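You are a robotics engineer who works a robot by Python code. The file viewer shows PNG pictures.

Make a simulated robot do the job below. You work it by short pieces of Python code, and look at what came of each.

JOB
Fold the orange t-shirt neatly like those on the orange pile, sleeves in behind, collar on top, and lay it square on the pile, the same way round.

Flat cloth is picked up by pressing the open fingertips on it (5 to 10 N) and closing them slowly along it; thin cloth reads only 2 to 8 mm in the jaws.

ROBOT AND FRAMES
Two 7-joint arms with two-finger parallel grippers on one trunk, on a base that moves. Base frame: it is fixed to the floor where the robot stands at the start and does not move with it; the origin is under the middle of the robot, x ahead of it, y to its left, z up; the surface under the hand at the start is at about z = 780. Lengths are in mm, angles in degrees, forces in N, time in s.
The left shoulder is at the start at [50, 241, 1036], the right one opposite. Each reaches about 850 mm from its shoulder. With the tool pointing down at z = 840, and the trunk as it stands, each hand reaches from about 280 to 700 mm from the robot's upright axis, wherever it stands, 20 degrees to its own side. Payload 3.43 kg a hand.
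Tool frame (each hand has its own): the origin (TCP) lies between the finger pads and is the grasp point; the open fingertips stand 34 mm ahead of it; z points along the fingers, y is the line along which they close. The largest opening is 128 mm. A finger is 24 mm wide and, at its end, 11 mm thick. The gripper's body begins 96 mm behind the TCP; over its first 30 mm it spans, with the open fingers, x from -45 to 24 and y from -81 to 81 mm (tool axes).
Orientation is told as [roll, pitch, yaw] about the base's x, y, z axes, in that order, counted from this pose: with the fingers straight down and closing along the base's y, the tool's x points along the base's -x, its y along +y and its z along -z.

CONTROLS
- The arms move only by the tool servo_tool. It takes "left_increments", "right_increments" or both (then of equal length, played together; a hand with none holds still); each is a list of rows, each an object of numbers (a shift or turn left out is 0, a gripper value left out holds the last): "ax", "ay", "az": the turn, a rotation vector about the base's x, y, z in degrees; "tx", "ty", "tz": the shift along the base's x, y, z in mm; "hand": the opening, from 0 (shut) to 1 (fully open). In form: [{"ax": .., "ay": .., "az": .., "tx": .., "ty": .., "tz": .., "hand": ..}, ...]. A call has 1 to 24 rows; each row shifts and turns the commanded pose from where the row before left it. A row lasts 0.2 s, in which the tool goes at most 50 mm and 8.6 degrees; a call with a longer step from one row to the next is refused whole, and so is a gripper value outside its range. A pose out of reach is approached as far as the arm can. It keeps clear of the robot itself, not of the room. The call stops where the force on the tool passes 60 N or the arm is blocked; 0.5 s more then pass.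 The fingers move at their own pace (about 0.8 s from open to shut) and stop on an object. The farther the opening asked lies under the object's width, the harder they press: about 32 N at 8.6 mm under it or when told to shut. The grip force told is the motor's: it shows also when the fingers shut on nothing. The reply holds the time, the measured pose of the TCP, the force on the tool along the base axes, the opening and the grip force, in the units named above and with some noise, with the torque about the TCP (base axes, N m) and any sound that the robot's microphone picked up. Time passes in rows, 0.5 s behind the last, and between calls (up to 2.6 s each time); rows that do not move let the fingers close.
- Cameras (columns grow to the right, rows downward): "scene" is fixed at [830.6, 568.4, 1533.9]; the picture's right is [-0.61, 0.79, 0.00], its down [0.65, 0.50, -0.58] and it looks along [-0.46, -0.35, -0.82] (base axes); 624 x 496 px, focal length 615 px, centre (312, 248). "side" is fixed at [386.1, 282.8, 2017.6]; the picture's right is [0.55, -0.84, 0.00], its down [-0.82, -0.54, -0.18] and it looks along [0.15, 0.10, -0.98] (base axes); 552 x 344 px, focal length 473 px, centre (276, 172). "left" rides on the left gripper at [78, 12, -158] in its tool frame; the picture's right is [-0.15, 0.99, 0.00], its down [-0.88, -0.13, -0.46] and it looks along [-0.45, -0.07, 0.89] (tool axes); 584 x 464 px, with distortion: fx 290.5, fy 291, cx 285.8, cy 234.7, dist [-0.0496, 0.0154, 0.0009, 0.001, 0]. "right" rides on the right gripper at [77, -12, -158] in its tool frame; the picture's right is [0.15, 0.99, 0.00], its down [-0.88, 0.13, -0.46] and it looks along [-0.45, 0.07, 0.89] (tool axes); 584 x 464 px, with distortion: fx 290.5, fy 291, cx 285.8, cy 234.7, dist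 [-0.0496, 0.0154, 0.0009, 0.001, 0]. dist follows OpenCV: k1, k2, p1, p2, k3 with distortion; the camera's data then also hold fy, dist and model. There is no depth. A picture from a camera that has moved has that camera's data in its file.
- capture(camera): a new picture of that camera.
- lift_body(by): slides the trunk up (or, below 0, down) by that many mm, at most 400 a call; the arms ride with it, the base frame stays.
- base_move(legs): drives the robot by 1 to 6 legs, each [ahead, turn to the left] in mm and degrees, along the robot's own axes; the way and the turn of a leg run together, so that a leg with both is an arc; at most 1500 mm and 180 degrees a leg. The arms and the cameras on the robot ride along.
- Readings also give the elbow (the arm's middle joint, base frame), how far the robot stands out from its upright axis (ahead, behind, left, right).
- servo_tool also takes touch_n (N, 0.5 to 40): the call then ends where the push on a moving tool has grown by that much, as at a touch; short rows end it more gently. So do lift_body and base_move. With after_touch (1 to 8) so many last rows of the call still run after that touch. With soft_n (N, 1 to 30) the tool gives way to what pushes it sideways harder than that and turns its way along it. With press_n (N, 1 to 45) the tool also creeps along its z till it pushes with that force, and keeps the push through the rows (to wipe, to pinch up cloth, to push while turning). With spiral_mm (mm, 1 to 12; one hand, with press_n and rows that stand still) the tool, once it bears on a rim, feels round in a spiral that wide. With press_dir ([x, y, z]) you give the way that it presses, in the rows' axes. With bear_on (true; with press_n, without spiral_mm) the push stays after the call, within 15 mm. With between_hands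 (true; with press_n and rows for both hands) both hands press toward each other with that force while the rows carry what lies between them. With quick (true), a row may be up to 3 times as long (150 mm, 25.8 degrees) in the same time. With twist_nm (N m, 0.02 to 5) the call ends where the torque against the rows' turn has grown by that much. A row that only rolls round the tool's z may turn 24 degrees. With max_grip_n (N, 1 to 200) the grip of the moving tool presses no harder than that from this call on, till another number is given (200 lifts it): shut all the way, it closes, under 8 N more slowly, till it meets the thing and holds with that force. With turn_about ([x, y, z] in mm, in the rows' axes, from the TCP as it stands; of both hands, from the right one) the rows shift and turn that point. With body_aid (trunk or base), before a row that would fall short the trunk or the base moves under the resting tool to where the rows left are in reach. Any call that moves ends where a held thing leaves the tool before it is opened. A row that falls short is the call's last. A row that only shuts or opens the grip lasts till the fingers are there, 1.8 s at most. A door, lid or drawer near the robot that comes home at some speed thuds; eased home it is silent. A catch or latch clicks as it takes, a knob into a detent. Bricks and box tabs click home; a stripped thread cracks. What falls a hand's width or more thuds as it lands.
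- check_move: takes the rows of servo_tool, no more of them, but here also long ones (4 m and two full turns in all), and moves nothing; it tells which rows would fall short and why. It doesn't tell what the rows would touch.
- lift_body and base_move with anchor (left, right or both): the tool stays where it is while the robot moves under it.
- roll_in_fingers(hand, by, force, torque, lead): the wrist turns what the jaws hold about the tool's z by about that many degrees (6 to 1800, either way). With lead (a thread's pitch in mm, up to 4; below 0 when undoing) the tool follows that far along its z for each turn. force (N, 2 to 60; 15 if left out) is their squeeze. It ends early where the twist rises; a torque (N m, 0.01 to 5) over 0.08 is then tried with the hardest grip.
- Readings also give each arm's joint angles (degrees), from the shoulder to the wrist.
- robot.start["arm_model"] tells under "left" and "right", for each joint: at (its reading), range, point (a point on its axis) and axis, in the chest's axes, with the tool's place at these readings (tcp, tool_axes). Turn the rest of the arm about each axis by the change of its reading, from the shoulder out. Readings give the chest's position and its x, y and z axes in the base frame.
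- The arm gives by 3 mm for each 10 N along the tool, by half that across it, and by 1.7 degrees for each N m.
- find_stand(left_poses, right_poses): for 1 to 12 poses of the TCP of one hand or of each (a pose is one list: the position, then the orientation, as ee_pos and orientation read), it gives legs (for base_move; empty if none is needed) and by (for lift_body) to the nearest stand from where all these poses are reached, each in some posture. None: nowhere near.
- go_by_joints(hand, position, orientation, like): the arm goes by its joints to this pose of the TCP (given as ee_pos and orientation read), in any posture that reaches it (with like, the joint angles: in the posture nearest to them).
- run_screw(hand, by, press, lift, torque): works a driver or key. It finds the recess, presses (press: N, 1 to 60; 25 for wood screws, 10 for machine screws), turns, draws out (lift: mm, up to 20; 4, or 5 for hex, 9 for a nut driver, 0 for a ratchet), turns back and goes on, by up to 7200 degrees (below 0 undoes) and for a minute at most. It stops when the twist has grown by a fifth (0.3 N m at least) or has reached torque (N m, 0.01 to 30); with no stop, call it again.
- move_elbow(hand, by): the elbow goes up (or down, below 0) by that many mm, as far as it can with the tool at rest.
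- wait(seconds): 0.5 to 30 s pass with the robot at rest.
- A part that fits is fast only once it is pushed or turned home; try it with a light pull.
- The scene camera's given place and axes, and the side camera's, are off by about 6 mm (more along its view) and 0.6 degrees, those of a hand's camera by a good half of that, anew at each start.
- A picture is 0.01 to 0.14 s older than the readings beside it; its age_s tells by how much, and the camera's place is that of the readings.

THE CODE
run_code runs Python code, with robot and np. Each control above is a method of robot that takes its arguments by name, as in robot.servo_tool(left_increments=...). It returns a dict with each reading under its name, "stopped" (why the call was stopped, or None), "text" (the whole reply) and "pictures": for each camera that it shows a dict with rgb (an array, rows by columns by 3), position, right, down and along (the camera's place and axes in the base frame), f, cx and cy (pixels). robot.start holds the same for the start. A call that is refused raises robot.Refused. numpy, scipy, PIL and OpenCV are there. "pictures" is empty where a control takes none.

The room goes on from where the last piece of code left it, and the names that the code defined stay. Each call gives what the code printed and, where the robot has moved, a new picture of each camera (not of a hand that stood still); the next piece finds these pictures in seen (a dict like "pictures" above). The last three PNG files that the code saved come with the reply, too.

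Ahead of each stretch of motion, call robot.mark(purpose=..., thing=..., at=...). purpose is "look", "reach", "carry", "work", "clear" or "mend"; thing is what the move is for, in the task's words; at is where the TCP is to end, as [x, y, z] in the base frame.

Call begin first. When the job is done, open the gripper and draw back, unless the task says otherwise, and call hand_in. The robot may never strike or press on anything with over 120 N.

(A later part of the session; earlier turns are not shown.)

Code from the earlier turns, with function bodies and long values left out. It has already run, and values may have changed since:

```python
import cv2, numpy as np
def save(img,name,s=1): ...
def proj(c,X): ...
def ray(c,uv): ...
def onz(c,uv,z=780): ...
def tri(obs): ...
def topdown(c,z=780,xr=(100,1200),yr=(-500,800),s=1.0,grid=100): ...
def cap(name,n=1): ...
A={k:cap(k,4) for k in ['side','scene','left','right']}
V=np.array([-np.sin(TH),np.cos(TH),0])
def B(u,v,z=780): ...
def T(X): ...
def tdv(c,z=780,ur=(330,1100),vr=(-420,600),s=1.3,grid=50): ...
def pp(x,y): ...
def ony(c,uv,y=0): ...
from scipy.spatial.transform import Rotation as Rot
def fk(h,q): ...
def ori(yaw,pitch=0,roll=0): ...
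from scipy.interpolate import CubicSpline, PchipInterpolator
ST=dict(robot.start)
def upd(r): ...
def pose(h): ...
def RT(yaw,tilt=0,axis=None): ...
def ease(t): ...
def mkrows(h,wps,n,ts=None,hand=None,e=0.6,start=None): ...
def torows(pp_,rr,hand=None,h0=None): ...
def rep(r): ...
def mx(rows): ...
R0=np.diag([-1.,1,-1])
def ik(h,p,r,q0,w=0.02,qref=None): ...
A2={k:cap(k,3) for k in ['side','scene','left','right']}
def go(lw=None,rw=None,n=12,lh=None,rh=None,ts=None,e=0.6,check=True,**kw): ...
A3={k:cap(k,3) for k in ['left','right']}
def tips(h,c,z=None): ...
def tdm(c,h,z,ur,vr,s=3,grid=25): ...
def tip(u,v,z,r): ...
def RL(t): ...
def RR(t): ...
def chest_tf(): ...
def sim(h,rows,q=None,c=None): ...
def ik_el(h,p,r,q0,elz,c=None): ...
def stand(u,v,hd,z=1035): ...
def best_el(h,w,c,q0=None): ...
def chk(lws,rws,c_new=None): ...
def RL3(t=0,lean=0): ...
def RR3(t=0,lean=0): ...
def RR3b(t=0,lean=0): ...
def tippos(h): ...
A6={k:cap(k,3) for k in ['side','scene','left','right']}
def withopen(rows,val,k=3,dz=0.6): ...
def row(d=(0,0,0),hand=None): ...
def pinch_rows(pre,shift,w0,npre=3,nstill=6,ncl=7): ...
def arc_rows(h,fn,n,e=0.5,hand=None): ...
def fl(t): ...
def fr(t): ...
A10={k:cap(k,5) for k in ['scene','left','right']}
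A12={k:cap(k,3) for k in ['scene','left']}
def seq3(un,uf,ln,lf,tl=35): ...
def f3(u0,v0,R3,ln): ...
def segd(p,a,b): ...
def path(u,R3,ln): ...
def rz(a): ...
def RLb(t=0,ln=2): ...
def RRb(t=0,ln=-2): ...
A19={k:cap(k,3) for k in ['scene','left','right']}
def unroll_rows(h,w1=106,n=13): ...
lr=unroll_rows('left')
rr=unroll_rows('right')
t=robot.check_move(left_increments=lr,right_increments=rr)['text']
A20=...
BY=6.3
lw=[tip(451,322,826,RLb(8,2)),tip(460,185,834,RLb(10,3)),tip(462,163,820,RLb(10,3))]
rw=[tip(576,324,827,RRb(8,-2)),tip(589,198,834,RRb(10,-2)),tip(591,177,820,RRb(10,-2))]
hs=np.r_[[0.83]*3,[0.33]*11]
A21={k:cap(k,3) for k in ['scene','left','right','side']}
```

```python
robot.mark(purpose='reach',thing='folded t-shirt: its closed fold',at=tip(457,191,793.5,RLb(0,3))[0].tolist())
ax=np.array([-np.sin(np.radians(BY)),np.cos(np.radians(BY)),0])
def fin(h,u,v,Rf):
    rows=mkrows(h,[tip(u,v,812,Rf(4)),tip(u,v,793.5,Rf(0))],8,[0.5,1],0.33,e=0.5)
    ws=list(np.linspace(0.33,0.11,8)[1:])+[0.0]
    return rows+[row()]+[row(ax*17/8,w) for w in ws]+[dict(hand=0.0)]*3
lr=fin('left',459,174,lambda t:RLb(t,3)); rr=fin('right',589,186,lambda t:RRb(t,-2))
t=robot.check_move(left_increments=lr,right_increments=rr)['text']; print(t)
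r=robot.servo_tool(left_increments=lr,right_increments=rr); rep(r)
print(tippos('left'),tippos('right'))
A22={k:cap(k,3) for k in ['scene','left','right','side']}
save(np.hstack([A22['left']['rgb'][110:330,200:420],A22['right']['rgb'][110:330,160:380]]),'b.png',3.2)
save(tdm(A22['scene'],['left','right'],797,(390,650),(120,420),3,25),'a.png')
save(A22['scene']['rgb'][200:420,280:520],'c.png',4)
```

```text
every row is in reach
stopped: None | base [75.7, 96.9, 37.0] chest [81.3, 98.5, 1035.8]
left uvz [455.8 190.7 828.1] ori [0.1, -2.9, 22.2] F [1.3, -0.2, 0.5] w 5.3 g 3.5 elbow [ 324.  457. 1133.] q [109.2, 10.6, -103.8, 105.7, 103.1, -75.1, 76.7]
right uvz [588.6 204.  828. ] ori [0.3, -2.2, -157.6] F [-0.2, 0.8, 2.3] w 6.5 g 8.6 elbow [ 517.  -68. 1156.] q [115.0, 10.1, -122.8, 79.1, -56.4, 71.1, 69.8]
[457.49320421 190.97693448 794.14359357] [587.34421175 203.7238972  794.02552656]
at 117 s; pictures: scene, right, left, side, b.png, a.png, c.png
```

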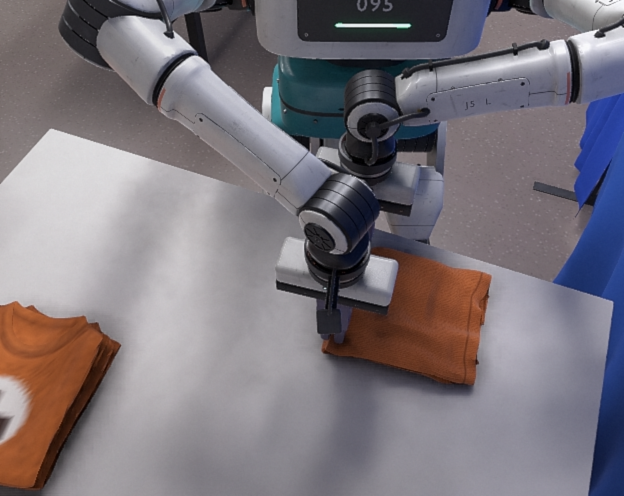

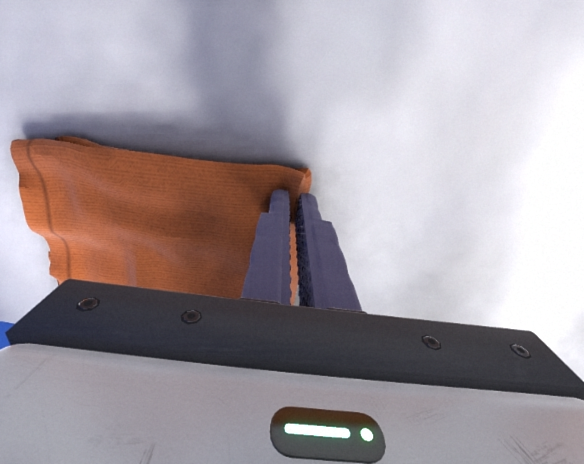

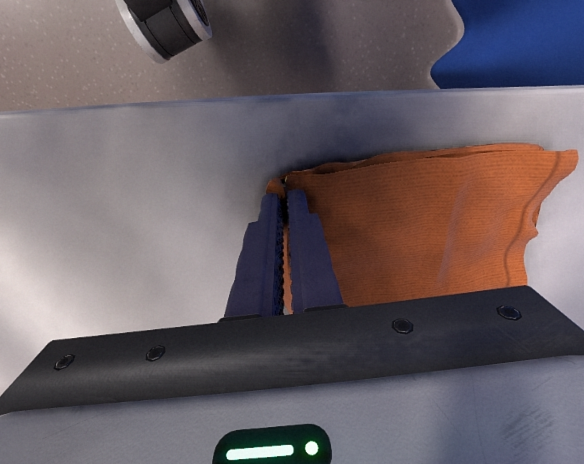

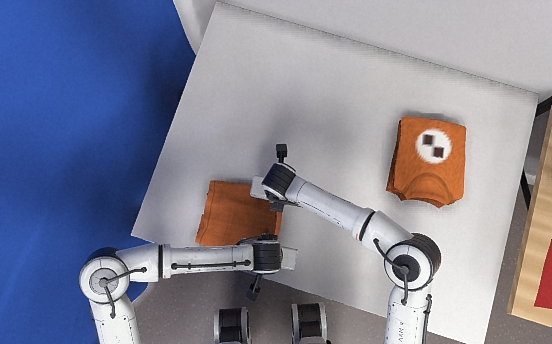

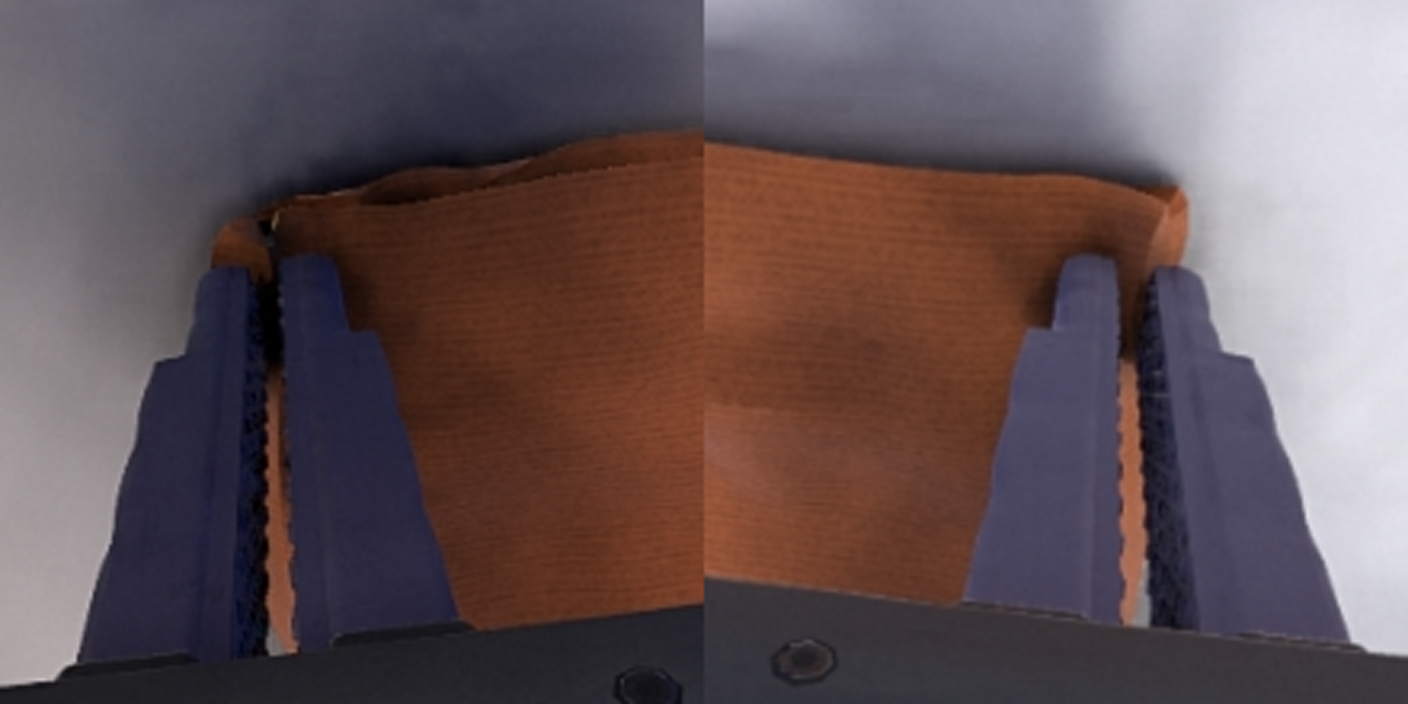

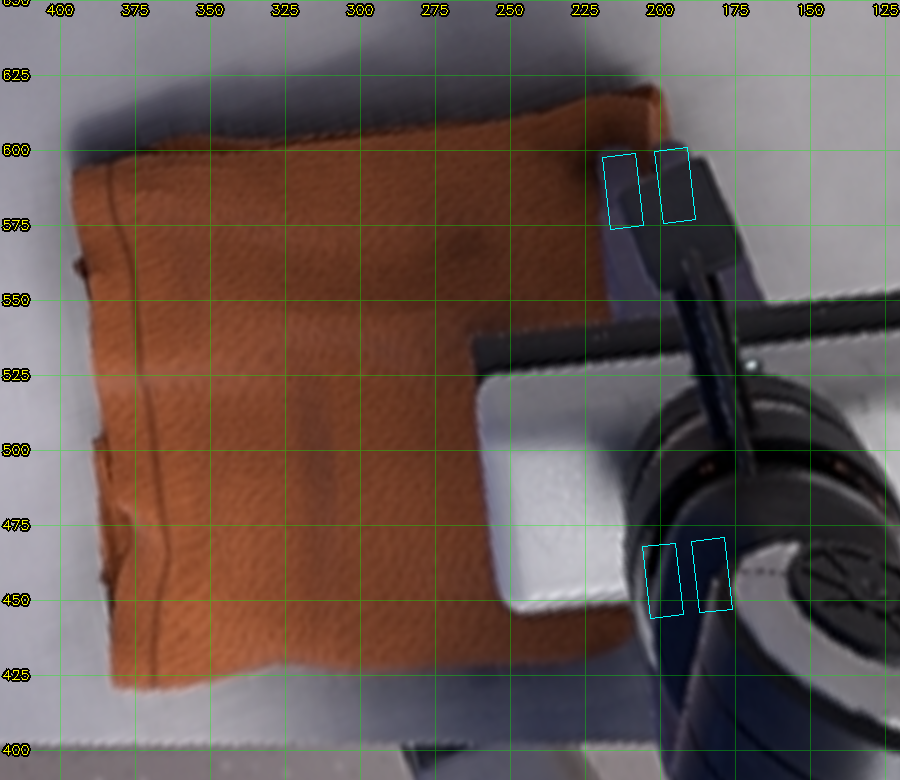

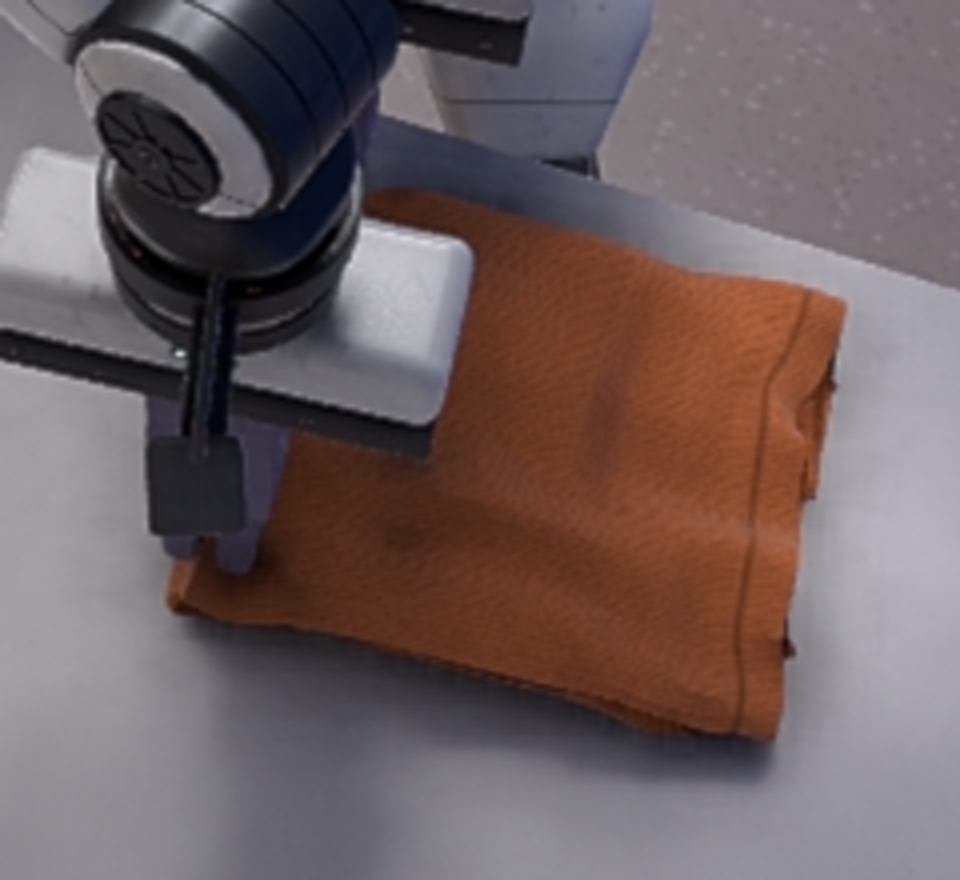

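```python
C=A['scene']
for p in [(121,68),(204,92),(580,17),(540,188)]: print('floor',p,T(onz(C,p,0)).round())
print('rcam leg',T(onz(A6['right'],(61,243),0)).round(), T(onz(A['right'],(55,183),0)).round())
print('neighbour corner',tri([(A['side'],(511,313)),(A['right'],(86,228))]), )
X=tri([(A['side'],(511,313)),(A['right'],(86,228))])[0]; print(T(X))
def relcam(c,ch,hd):
    M=Rot.from_euler('z',-hd,degrees=True).as_matrix(); d=dict(c)
    d['position']=M@(c['position']-np.array([ch[0],ch[1],0]))
    for k in('right','down','along'): d[k]=M@c[k]
    return d
save(np.hstack([A['scene']['rgb'][0:200,230:470],A3.get('scene',A2['scene'])['rgb'][60:260,230:470]]),'a.png',3)
save(np.hstack([A12['scene']['rgb'][20:220,240:480],A20['scene']['rgb'][20:220,240:480]]),'b.png',3)
save(A10['left']['rgb'][0:220,380:584],'c.png',3)
```

```text
floor (121, 68) [ -570. -1073.     0.]
floor (204, 92) [-564. -713.    0.]
floor (580, 17) [-1553.   526.     0.]
floor (540, 188) [-550.  529.    0.]
rcam leg [-544. -724.   -0.] [  579. -1136.     0.]
neighbour corner (array([ 596.64954469, -267.16133006,  810.77322418]), [array([-1.4, -2. ]), array([-3.8, -1.4])])
[ 500.6312052  -420.39773053  810.77322418]
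at 117 s; pictures: a.png, b.png, c.png
```

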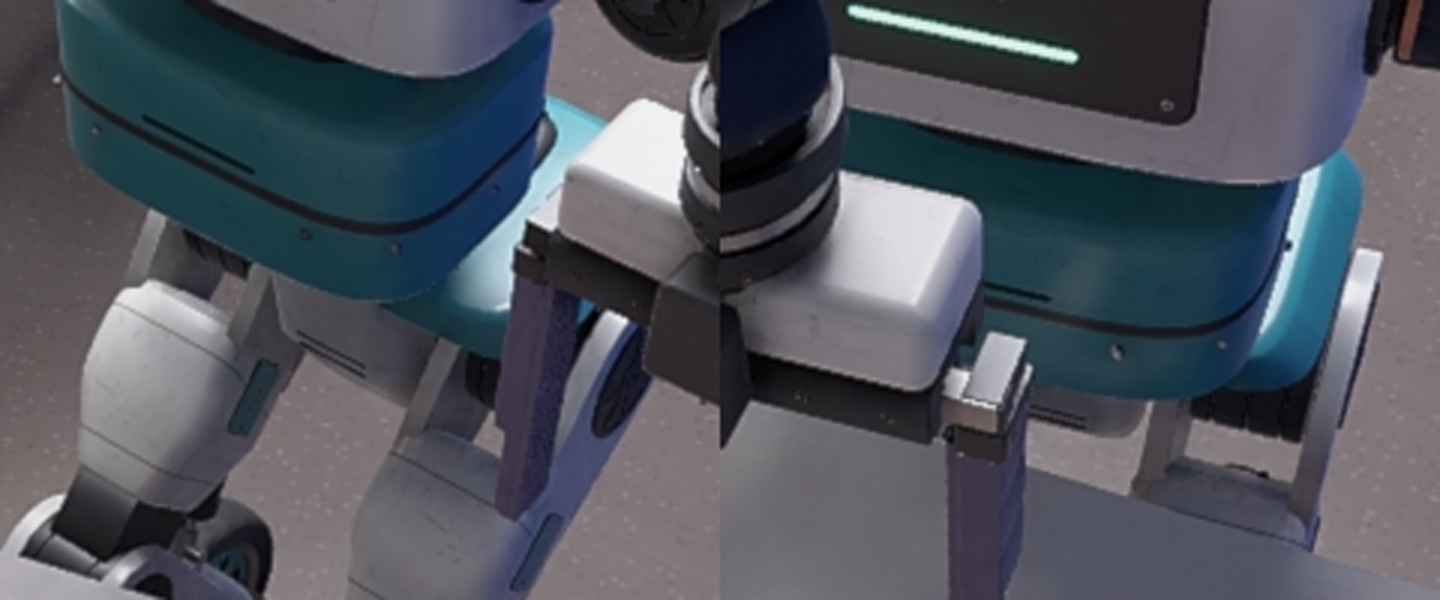

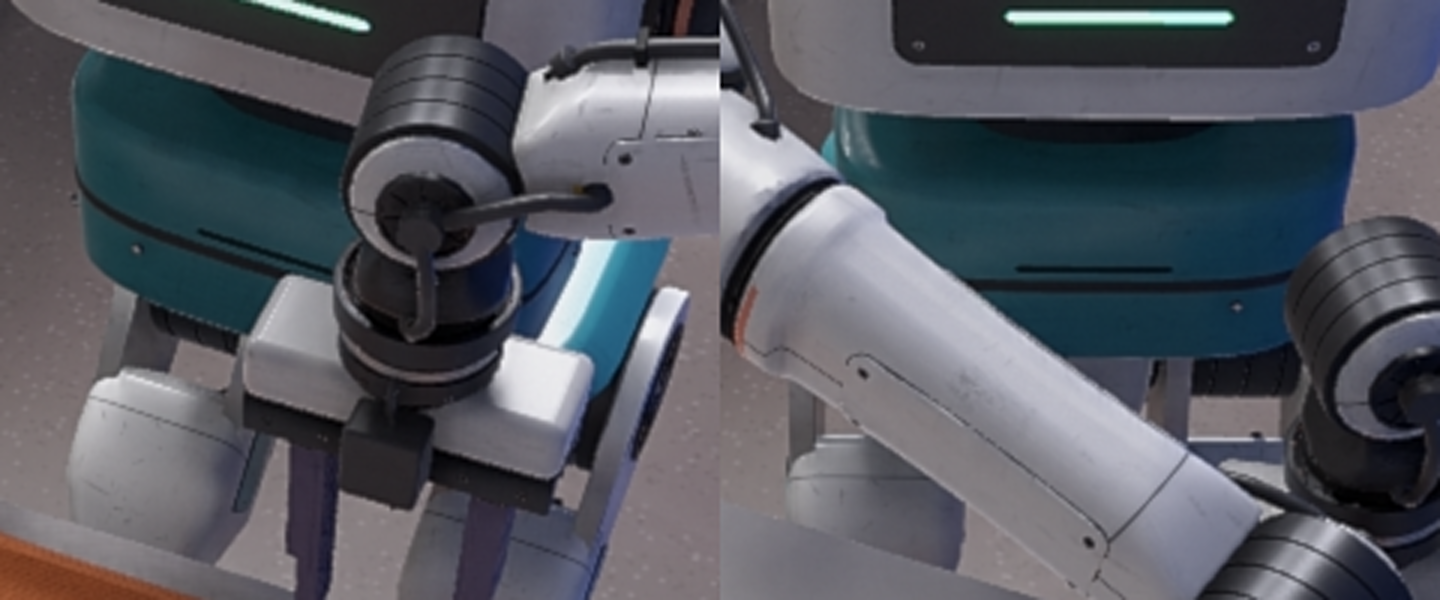

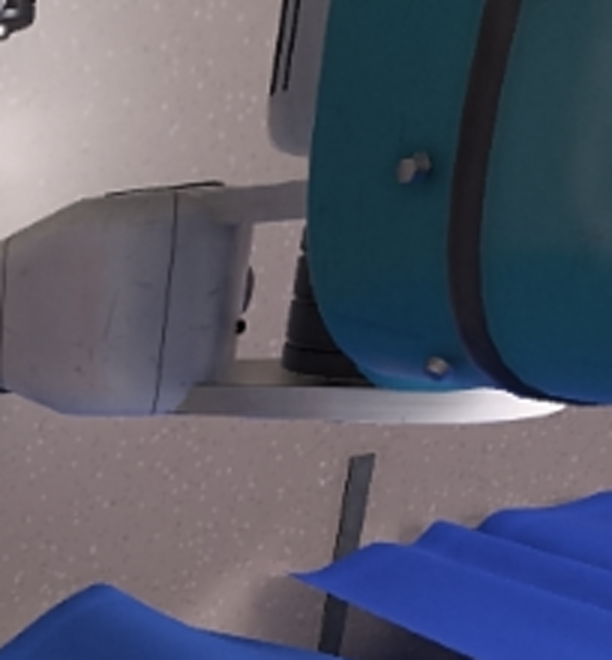

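```python
c1=relcam(A['scene'],(0,0),0); c2=relcam(A2['scene'],(185.3,129.1),19.5); c3=relcam(A20['scene'],(81.1,98.3),37); c4=relcam(A10['left'],(81,98.6),13.3)
print('front screw',tri([(c1,(230+305/3,233/3)),(c2,(230+398/3,60+352/3)),(c3,(240+517/3,20+308/3)),(c4,(380+414/3,167/3))]))
print('corner screw',tri([(c1,(230+396/3,247/3)),(c2,(230+502/3,60+344/3)),(c4,(380+437/3,367/3))]))
print('hip plate',tri([(c1,(230+622/3,372/3)),(relcam(A12['scene'],(81,98.6),13.3),(240+660/3,20+385/3))]))
robot.mark(purpose='carry',thing='folded t-shirt to the pile',at=B(880,-130,860).tolist())
lw=[tip(455.5,208,850,RLb(0,3))]; rw=[tip(585.4,221,850,RRb(0,-2))]
r=go(lw,rw,n=6,e=0.6)
```

```text
front screw (array([138.79985581,  78.34923199, 837.19773862]), [array([-1.2,  1.3]), array([-0.7, -0.6]), array([-1.7, -0.7]), array([0.2, 7.3])])
corner screw (array([112.21618318, 125.45774417, 832.21062875]), [array([-0.4,  1.9]), array([-1.2, -1.1]), array([2.3, 1.9])])
hip plate (array([-84.90192299, 197.56167079, 635.61098821]), [array([ 0.4, -0.8]), array([-0.2,  0.9])])
[array([12.3,  0. ]), array([12.4,  0.1])]
stopped: None | base [75.7, 96.9, 37.0] chest [81.4, 98.7, 1035.3]
left uvz [453.5 207.5 883.7] ori [0.1, -2.8, 22.2] F [0.1, 0.4, -1.5] w 3.4 g 32.2 elbow [ 305.  471. 1158.] q [114.3, 14.5, -99.4, 105.4, 109.3, -80.5, 73.0]
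right uvz [586.6 221.3 883.8] ori [-0.1, -1.8, -157.9] F [-0.4, 0.8, -1.0] w 4.6 g 32.0 elbow [ 506.  -61. 1176.] q [118.9, 8.2, -119.1, 74.5, -53.3, 77.5, 69.2]
at 118 s; pictures: scene, right, left, side
```

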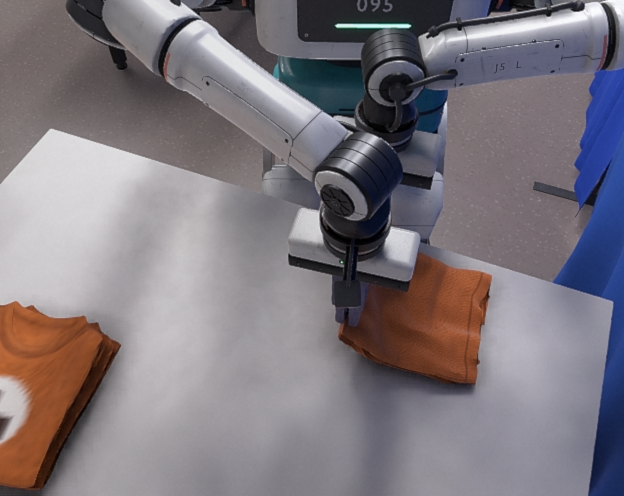

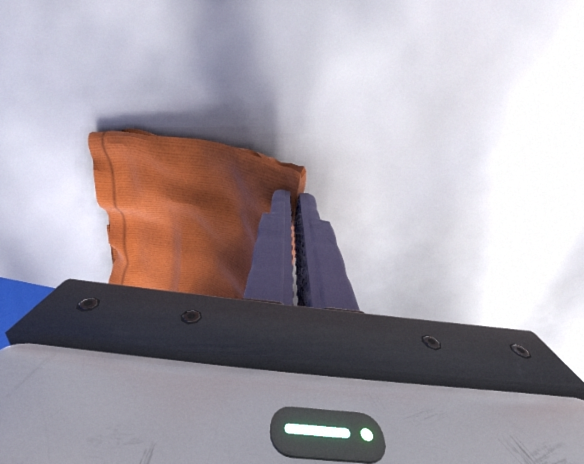

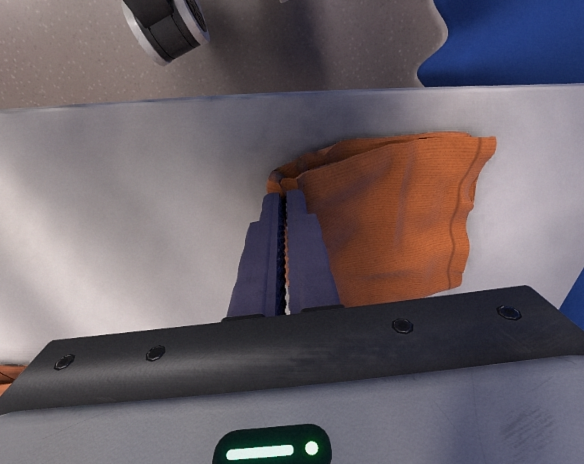

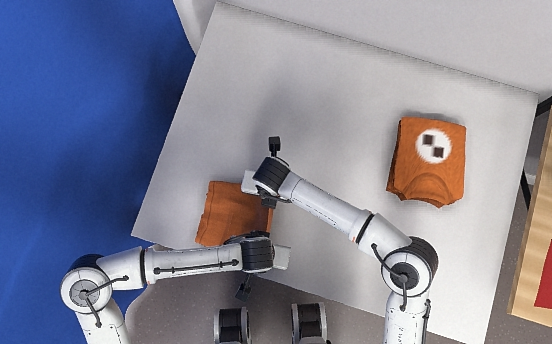

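```python
tl_,tr_=tippos('left'),tippos('right'); HS=np.linalg.norm((tr_-tl_)[:2])/2; print(HS,(tl_+tr_)/2)
def pair(cu,cv,z,phi,t=0,lnL=3,lnR=-2):
    d=np.array([np.cos(np.radians(phi)),np.sin(np.radians(phi))])*HS
    return tip(cu-d[0],cv-d[1],z,rz(phi)*RL3(t,lnL)),tip(cu+d[0],cv+d[1],z,rz(phi)*RR3(t,lnR))
PA=8.7; P0=np.array([703.,-158.]); pa=np.array([np.cos(np.radians(PA)),np.sin(np.radians(PA))]); pb=np.array([-pa[1],pa[0]])
def onpile(s,h,t,lat=0,dphi=0):
    c=P0+pa*s+pb*lat; return pair(c[0],c[1],815+h,PA-90+dphi,t)
def retarget(w,c_from,c_to):
    M=c_to[1]@c_from[1].T; a=c_from[0].copy(); a[2]=c_to[0][2]
    return (c_to[0]+M@(w[0]-a),Rot.from_matrix(M)*w[1])
now=chest_tf()
for st in [(225,-15,-7),(225,-40,-5),(225,-70,-3)]:
  for tl in (10,15,20):
    c=stand(*st); c[0][2]=now[0][2]
    ps=[pair(517,245,950,6.3),pair(517,240,1020,3)]
    ps+=[tuple(retarget(w,c,now) for w in p) for p in [onpile(-40,230,5),onpile(35,190,8),onpile(120,102,12),onpile(208,15,tl)]]
    print(st,tl,chk([p[0] for p in ps],[p[1] for p in ps])[:330])
```

```text
65.52311303270827 [520.31660627 214.47795545 849.77873588]
(225, -15, -7) 10 left hand would fall short: row 6 (row 6: the arm is stretched; short by 3.0 mm and 0.0 degrees; the last pose is in reach with the trunk moved by 50.0 mm; with body_aid the robot looks for a place from which the rows are in reach)
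right hand would fall short: row 6 (row 6: the arm is stretched; short by 32.0 mm and 1.0 degrees;
(225, -15, -7) 15 every row is in reach
(225, -15, -7) 20 every row is in reach
(225, -40, -5) 10 right hand would fall short: row 6 (row 6: joint 4 at its end (1 is at the shoulder); short by 22.0 mm and 0.0 degrees; no clear posture reaches the last pose from here; it does with the base 100.0 mm ahead and 0.0 to the left; it does with the tool turned by [12.0, -10.0, -1.0] degrees about the base axes; with body_aid the rob
(225, -40, -5) 15 every row is in reach
(225, -40, -5) 20 every row is in reach
(225, -70, -3) 10 right hand would fall short: row 6 (row 6: the arm is stretched; short by 17.0 mm and 0.0 degrees; no clear posture reaches the last pose from here; it does with the base 100.0 mm ahead and 0.0 to the left; it does with the tool turned by [11.0, -10.0, -1.0] degrees about the base axes; with body_aid the robot looks for a place 
(225, -70, -3) 15 every row is in reach
(225, -70, -3) 20 every row is in reach
at 118 s; pictures: scene, side
```

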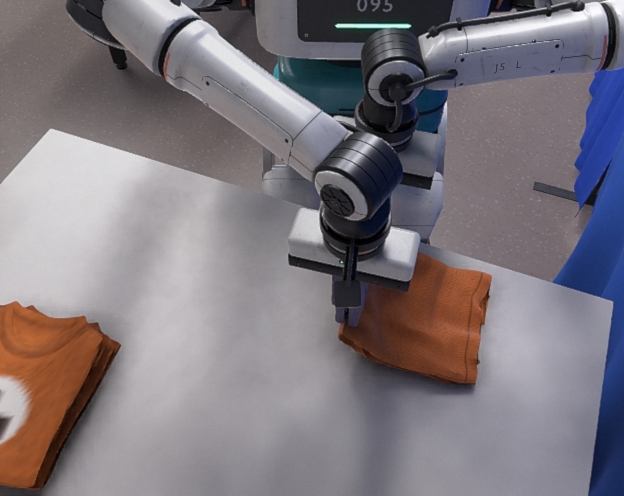

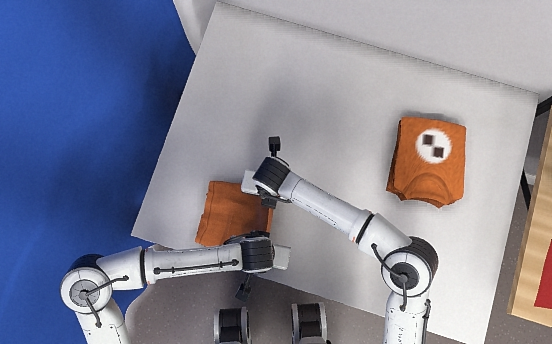

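```python
def prows(keys,ts,n,e=0.5,hand=None):
    "keys: rows of (cu,cv,z,phi,tilt); both hands keep their distance"
    t=np.linspace(0,1,n+1); t=np.clip((1-e)*t+e*ease(t),0,1)
    K=PchipInterpolator(ts,np.array(keys,float))(t); out=[]
    for i,h in enumerate(('left','right')):
        p0,r0=pose(h); ws=[pair(*k)[i] for k in K]
        err=p0-ws[0][0]
        ps=np.array([w[0]+err*max(0,1-j/6) for j,w in enumerate(ws)]); rs=Rot.concatenate([r0]+[w[1] for w in ws[1:]])
        out.append(torows(ps,rs,hand))
    return out
S3=(225,-28,-4.5)
c=stand(*S3); c[0][2]=now[0][2]
cc=P0+pa*(-50); ctr=T(retarget((B(cc[0],cc[1],1045),rz(0)),c,now)[0]); phi=PA-90+(ST['robot x, y, heading'][2]-15.9-S3[2]); print(ctr,phi)
lr,rr=prows([(520.3,214.5,850,6.3,0),(517,240,950,6.3,0),(518,235,1028,2,0),(ctr[0],ctr[1],1048,phi,4)],[0,0.27,0.5,1],24,e=0.4)
t=robot.check_move(left_increments=lr,right_increments=rr)['text']; print(t,mx(lr),mx(rr))
print(max(x[2][1] for x in sim('left',lr)))
if 'every row is in reach' in t:
    r=robot.servo_tool(left_increments=lr,right_increments=rr); rep(r)
    print(tippos('left'),tippos('right'))
    A23={k:cap(k,2) for k in ['scene','left','right','side']}
    save(A23['scene']['rgb'][130:420,150:450],'c.png',4)
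    save(np.hstack([A23['left']['rgb'][60:330,150:450],A23['right']['rgb'][60:330,130:430]]),'b.png',2.4)
```

```text
[ 551.30272289  133.56512339 1045.01035133] -55.699999999999996
every row is in reach (np.float64(20.12264756307404), np.float64(5.961958014939196)) (np.float64(20.164388637489758), np.float64(6.000558935325879))
483.89176462122924
stopped: None | base [75.7, 96.9, 37.0] chest [81.5, 98.8, 1034.7]
left uvz [ 512.1  187.8 1081. ] ori [3.9, -3.0, -39.6] F [-0.6, 0.0, -0.4] w 3.0 g 32.1 elbow [ 304.  401. 1213.] q [124.7, 2.4, -83.9, 68.6, 117.1, -104.8, -4.4]
right uvz [ 587.7   76.7 1081.5] ori [-3.9, -2.2, 140.3] F [-0.2, 0.5, -0.1] w 4.6 g 32.1 elbow [ 439. -200. 1263.] q [146.6, 28.6, -122.3, 83.1, -43.3, 93.1, 120.0]
[ 515.04895517  187.62612779 1047.12522244] [ 588.87765741   79.10918242 1047.60373733]
at 125 s; pictures: scene, right, left, side, c.png, b.png
```

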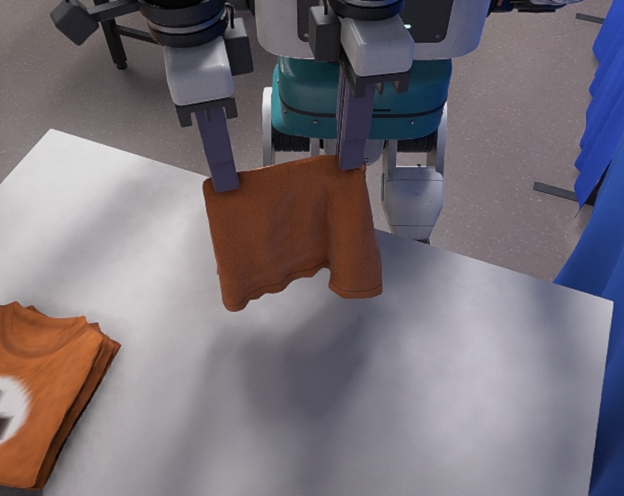

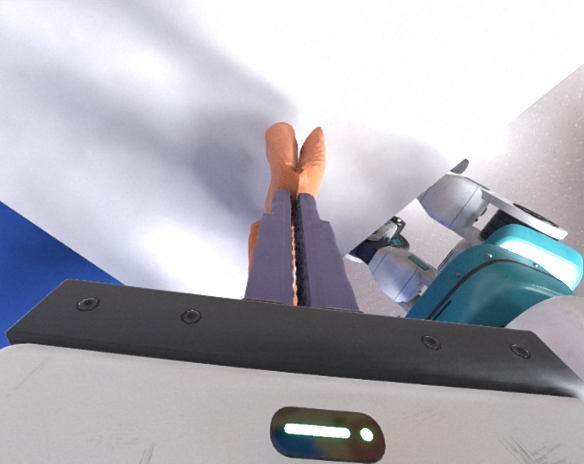

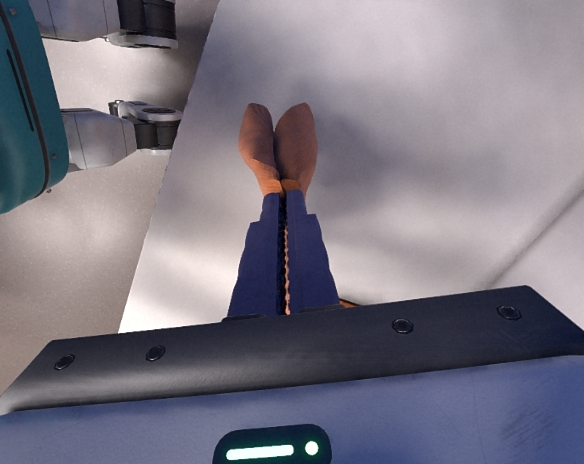

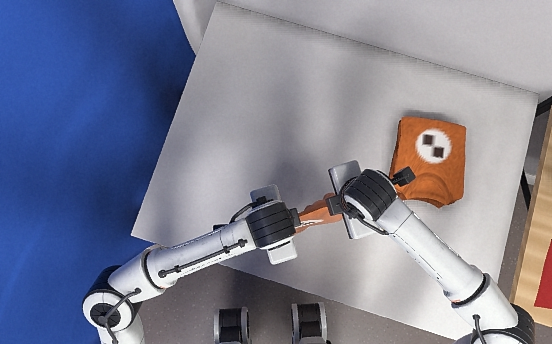

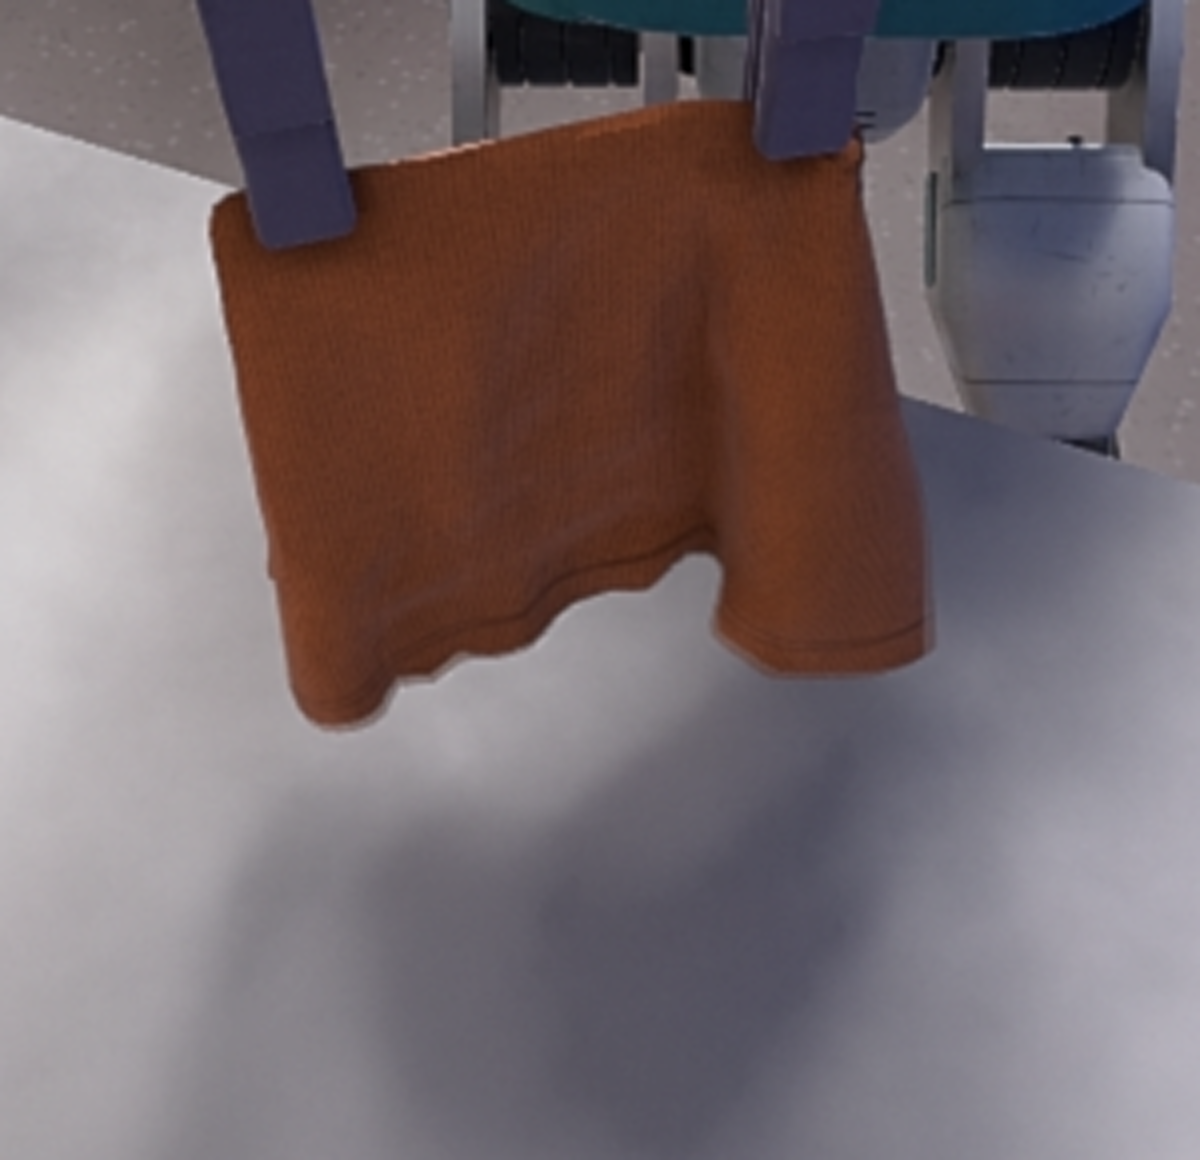

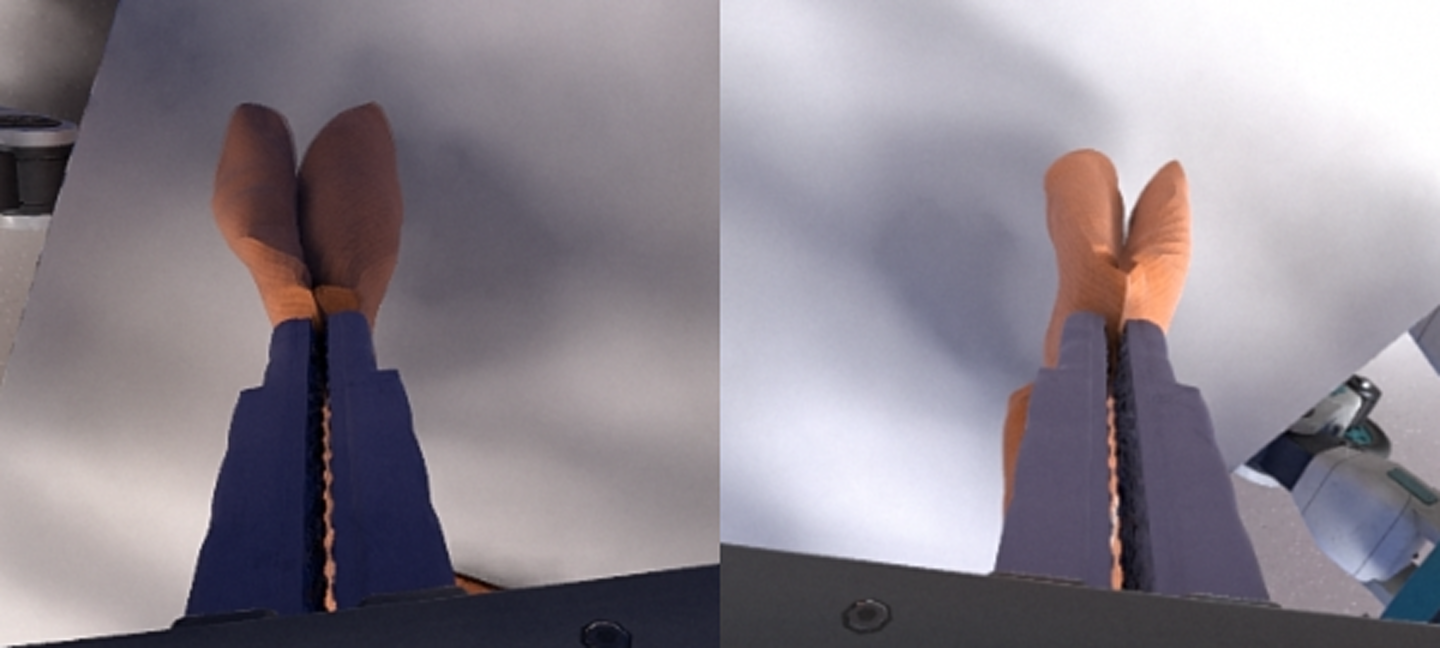

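```python
r=robot.base_move(legs=[[0,-74.4],[64,0],[102,48.8]]); rep(r)
print(T([*ST['robot x, y, heading'][:2],0]),ST['robot x, y, heading'][2]-15.9)
print(tippos('left'),tippos('right'))
A24={k:cap(k,2) for k in ['scene','left','right','side']}
save(np.hstack([tdv(A24['left'],815,(600,980),(-300,20),2,25),tdv(A24['right'],815,(600,980),(-300,20),2,25)]),'a.png')
```

```text
stopped: None | base [233.4, 44.1, 15.6] chest [231.6, 43.2, 1034.8]
left uvz [ 654.7  -64.9 1081.4] ori [3.9, -3.1, -61.3] F [-0.6, -1.9, -1.0] w 3.0 g 32.2 elbow [ 541.  211. 1213.] q [124.6, 2.6, -83.7, 68.9, 117.0, -104.8, -4.2]
right uvz [ 683.9 -196.  1080.9] ori [-4.0, -2.2, 118.7] F [-0.2, 1.4, -0.5] w 4.2 g 32.3 elbow [ 444. -399. 1263.] q [146.5, 28.6, -122.1, 83.3, -43.4, 93.0, 120.1]
[236.55202319 -21.52928989   0.        ] -0.3000000000000007
[ 657.31862213  -66.210139   1047.52837251] [ 685.87834038 -194.25357627 1047.00782209]
at 133 s; pictures: scene, right, left, side, a.png
```

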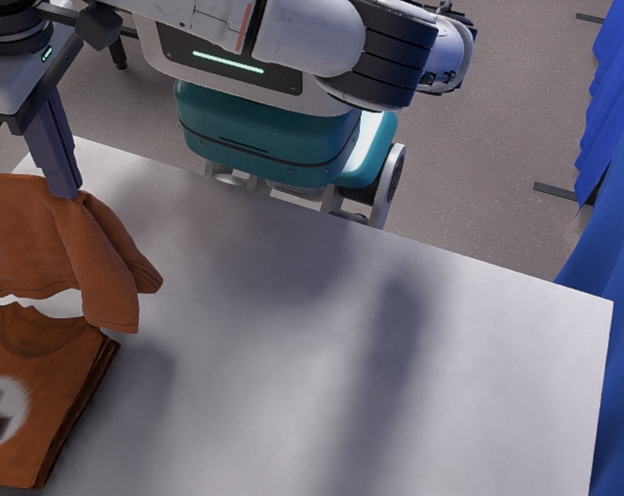

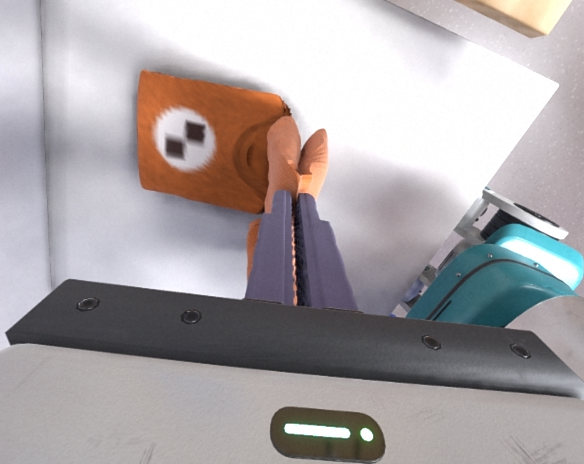

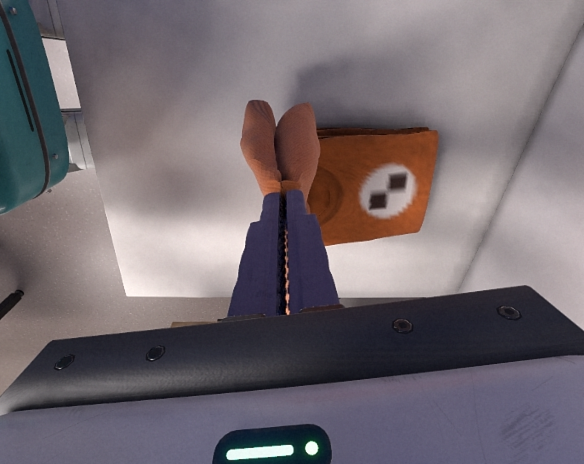

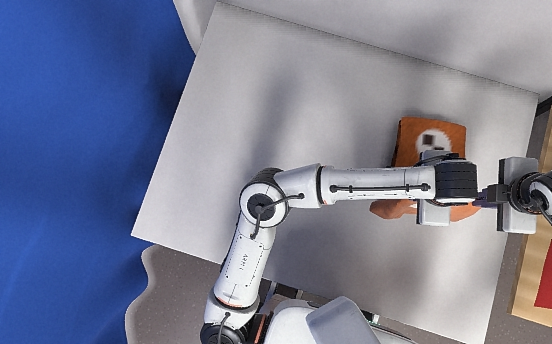

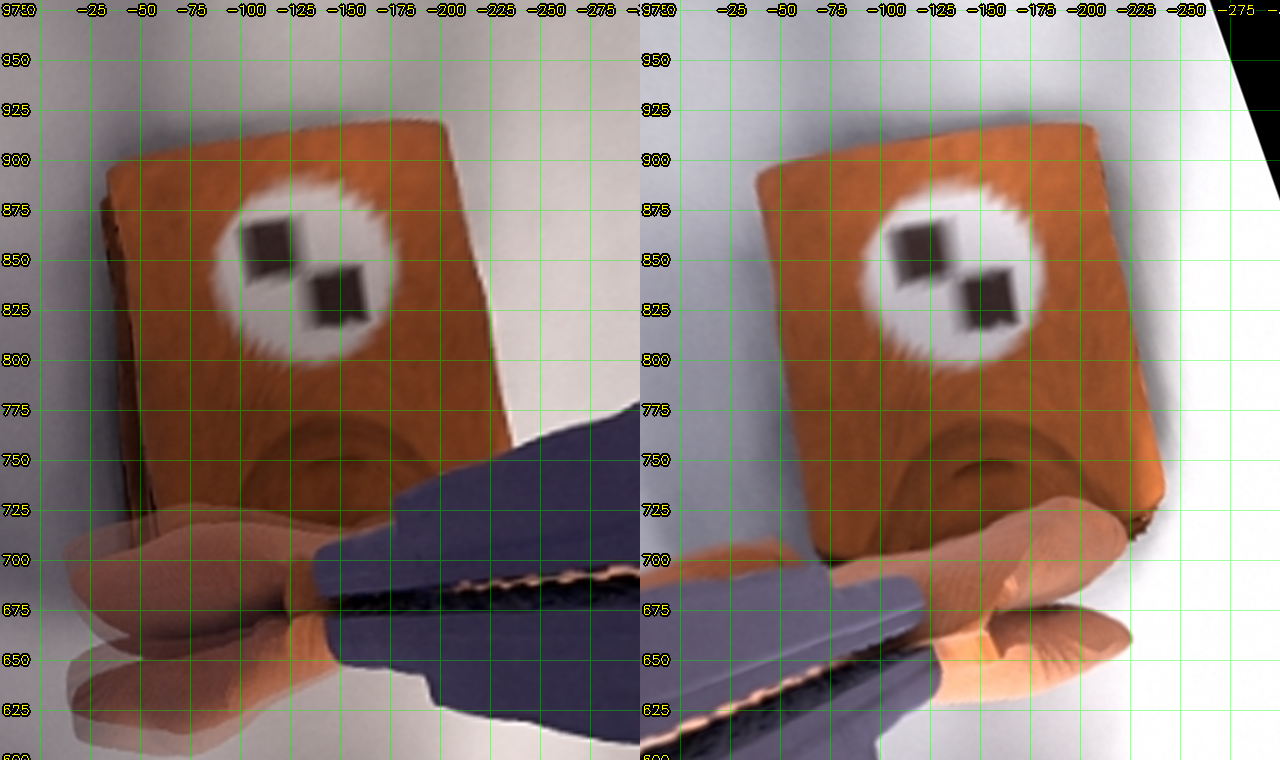

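```python
A24={k:cap(k,2) for k in ['scene','left','right','side']}
save(A24['scene']['rgb'][150:370,0:220],'a.png',4)
save(np.hstack([A24['left']['rgb'][80:220,220:340],A24['right']['rgb'][100:240,240:360]]),'b.png',6)
save(A24['side']['rgb'][170:250,355:500],'c.png',8)
```

```text
at 133 s; pictures: a.png, b.png, c.png
```

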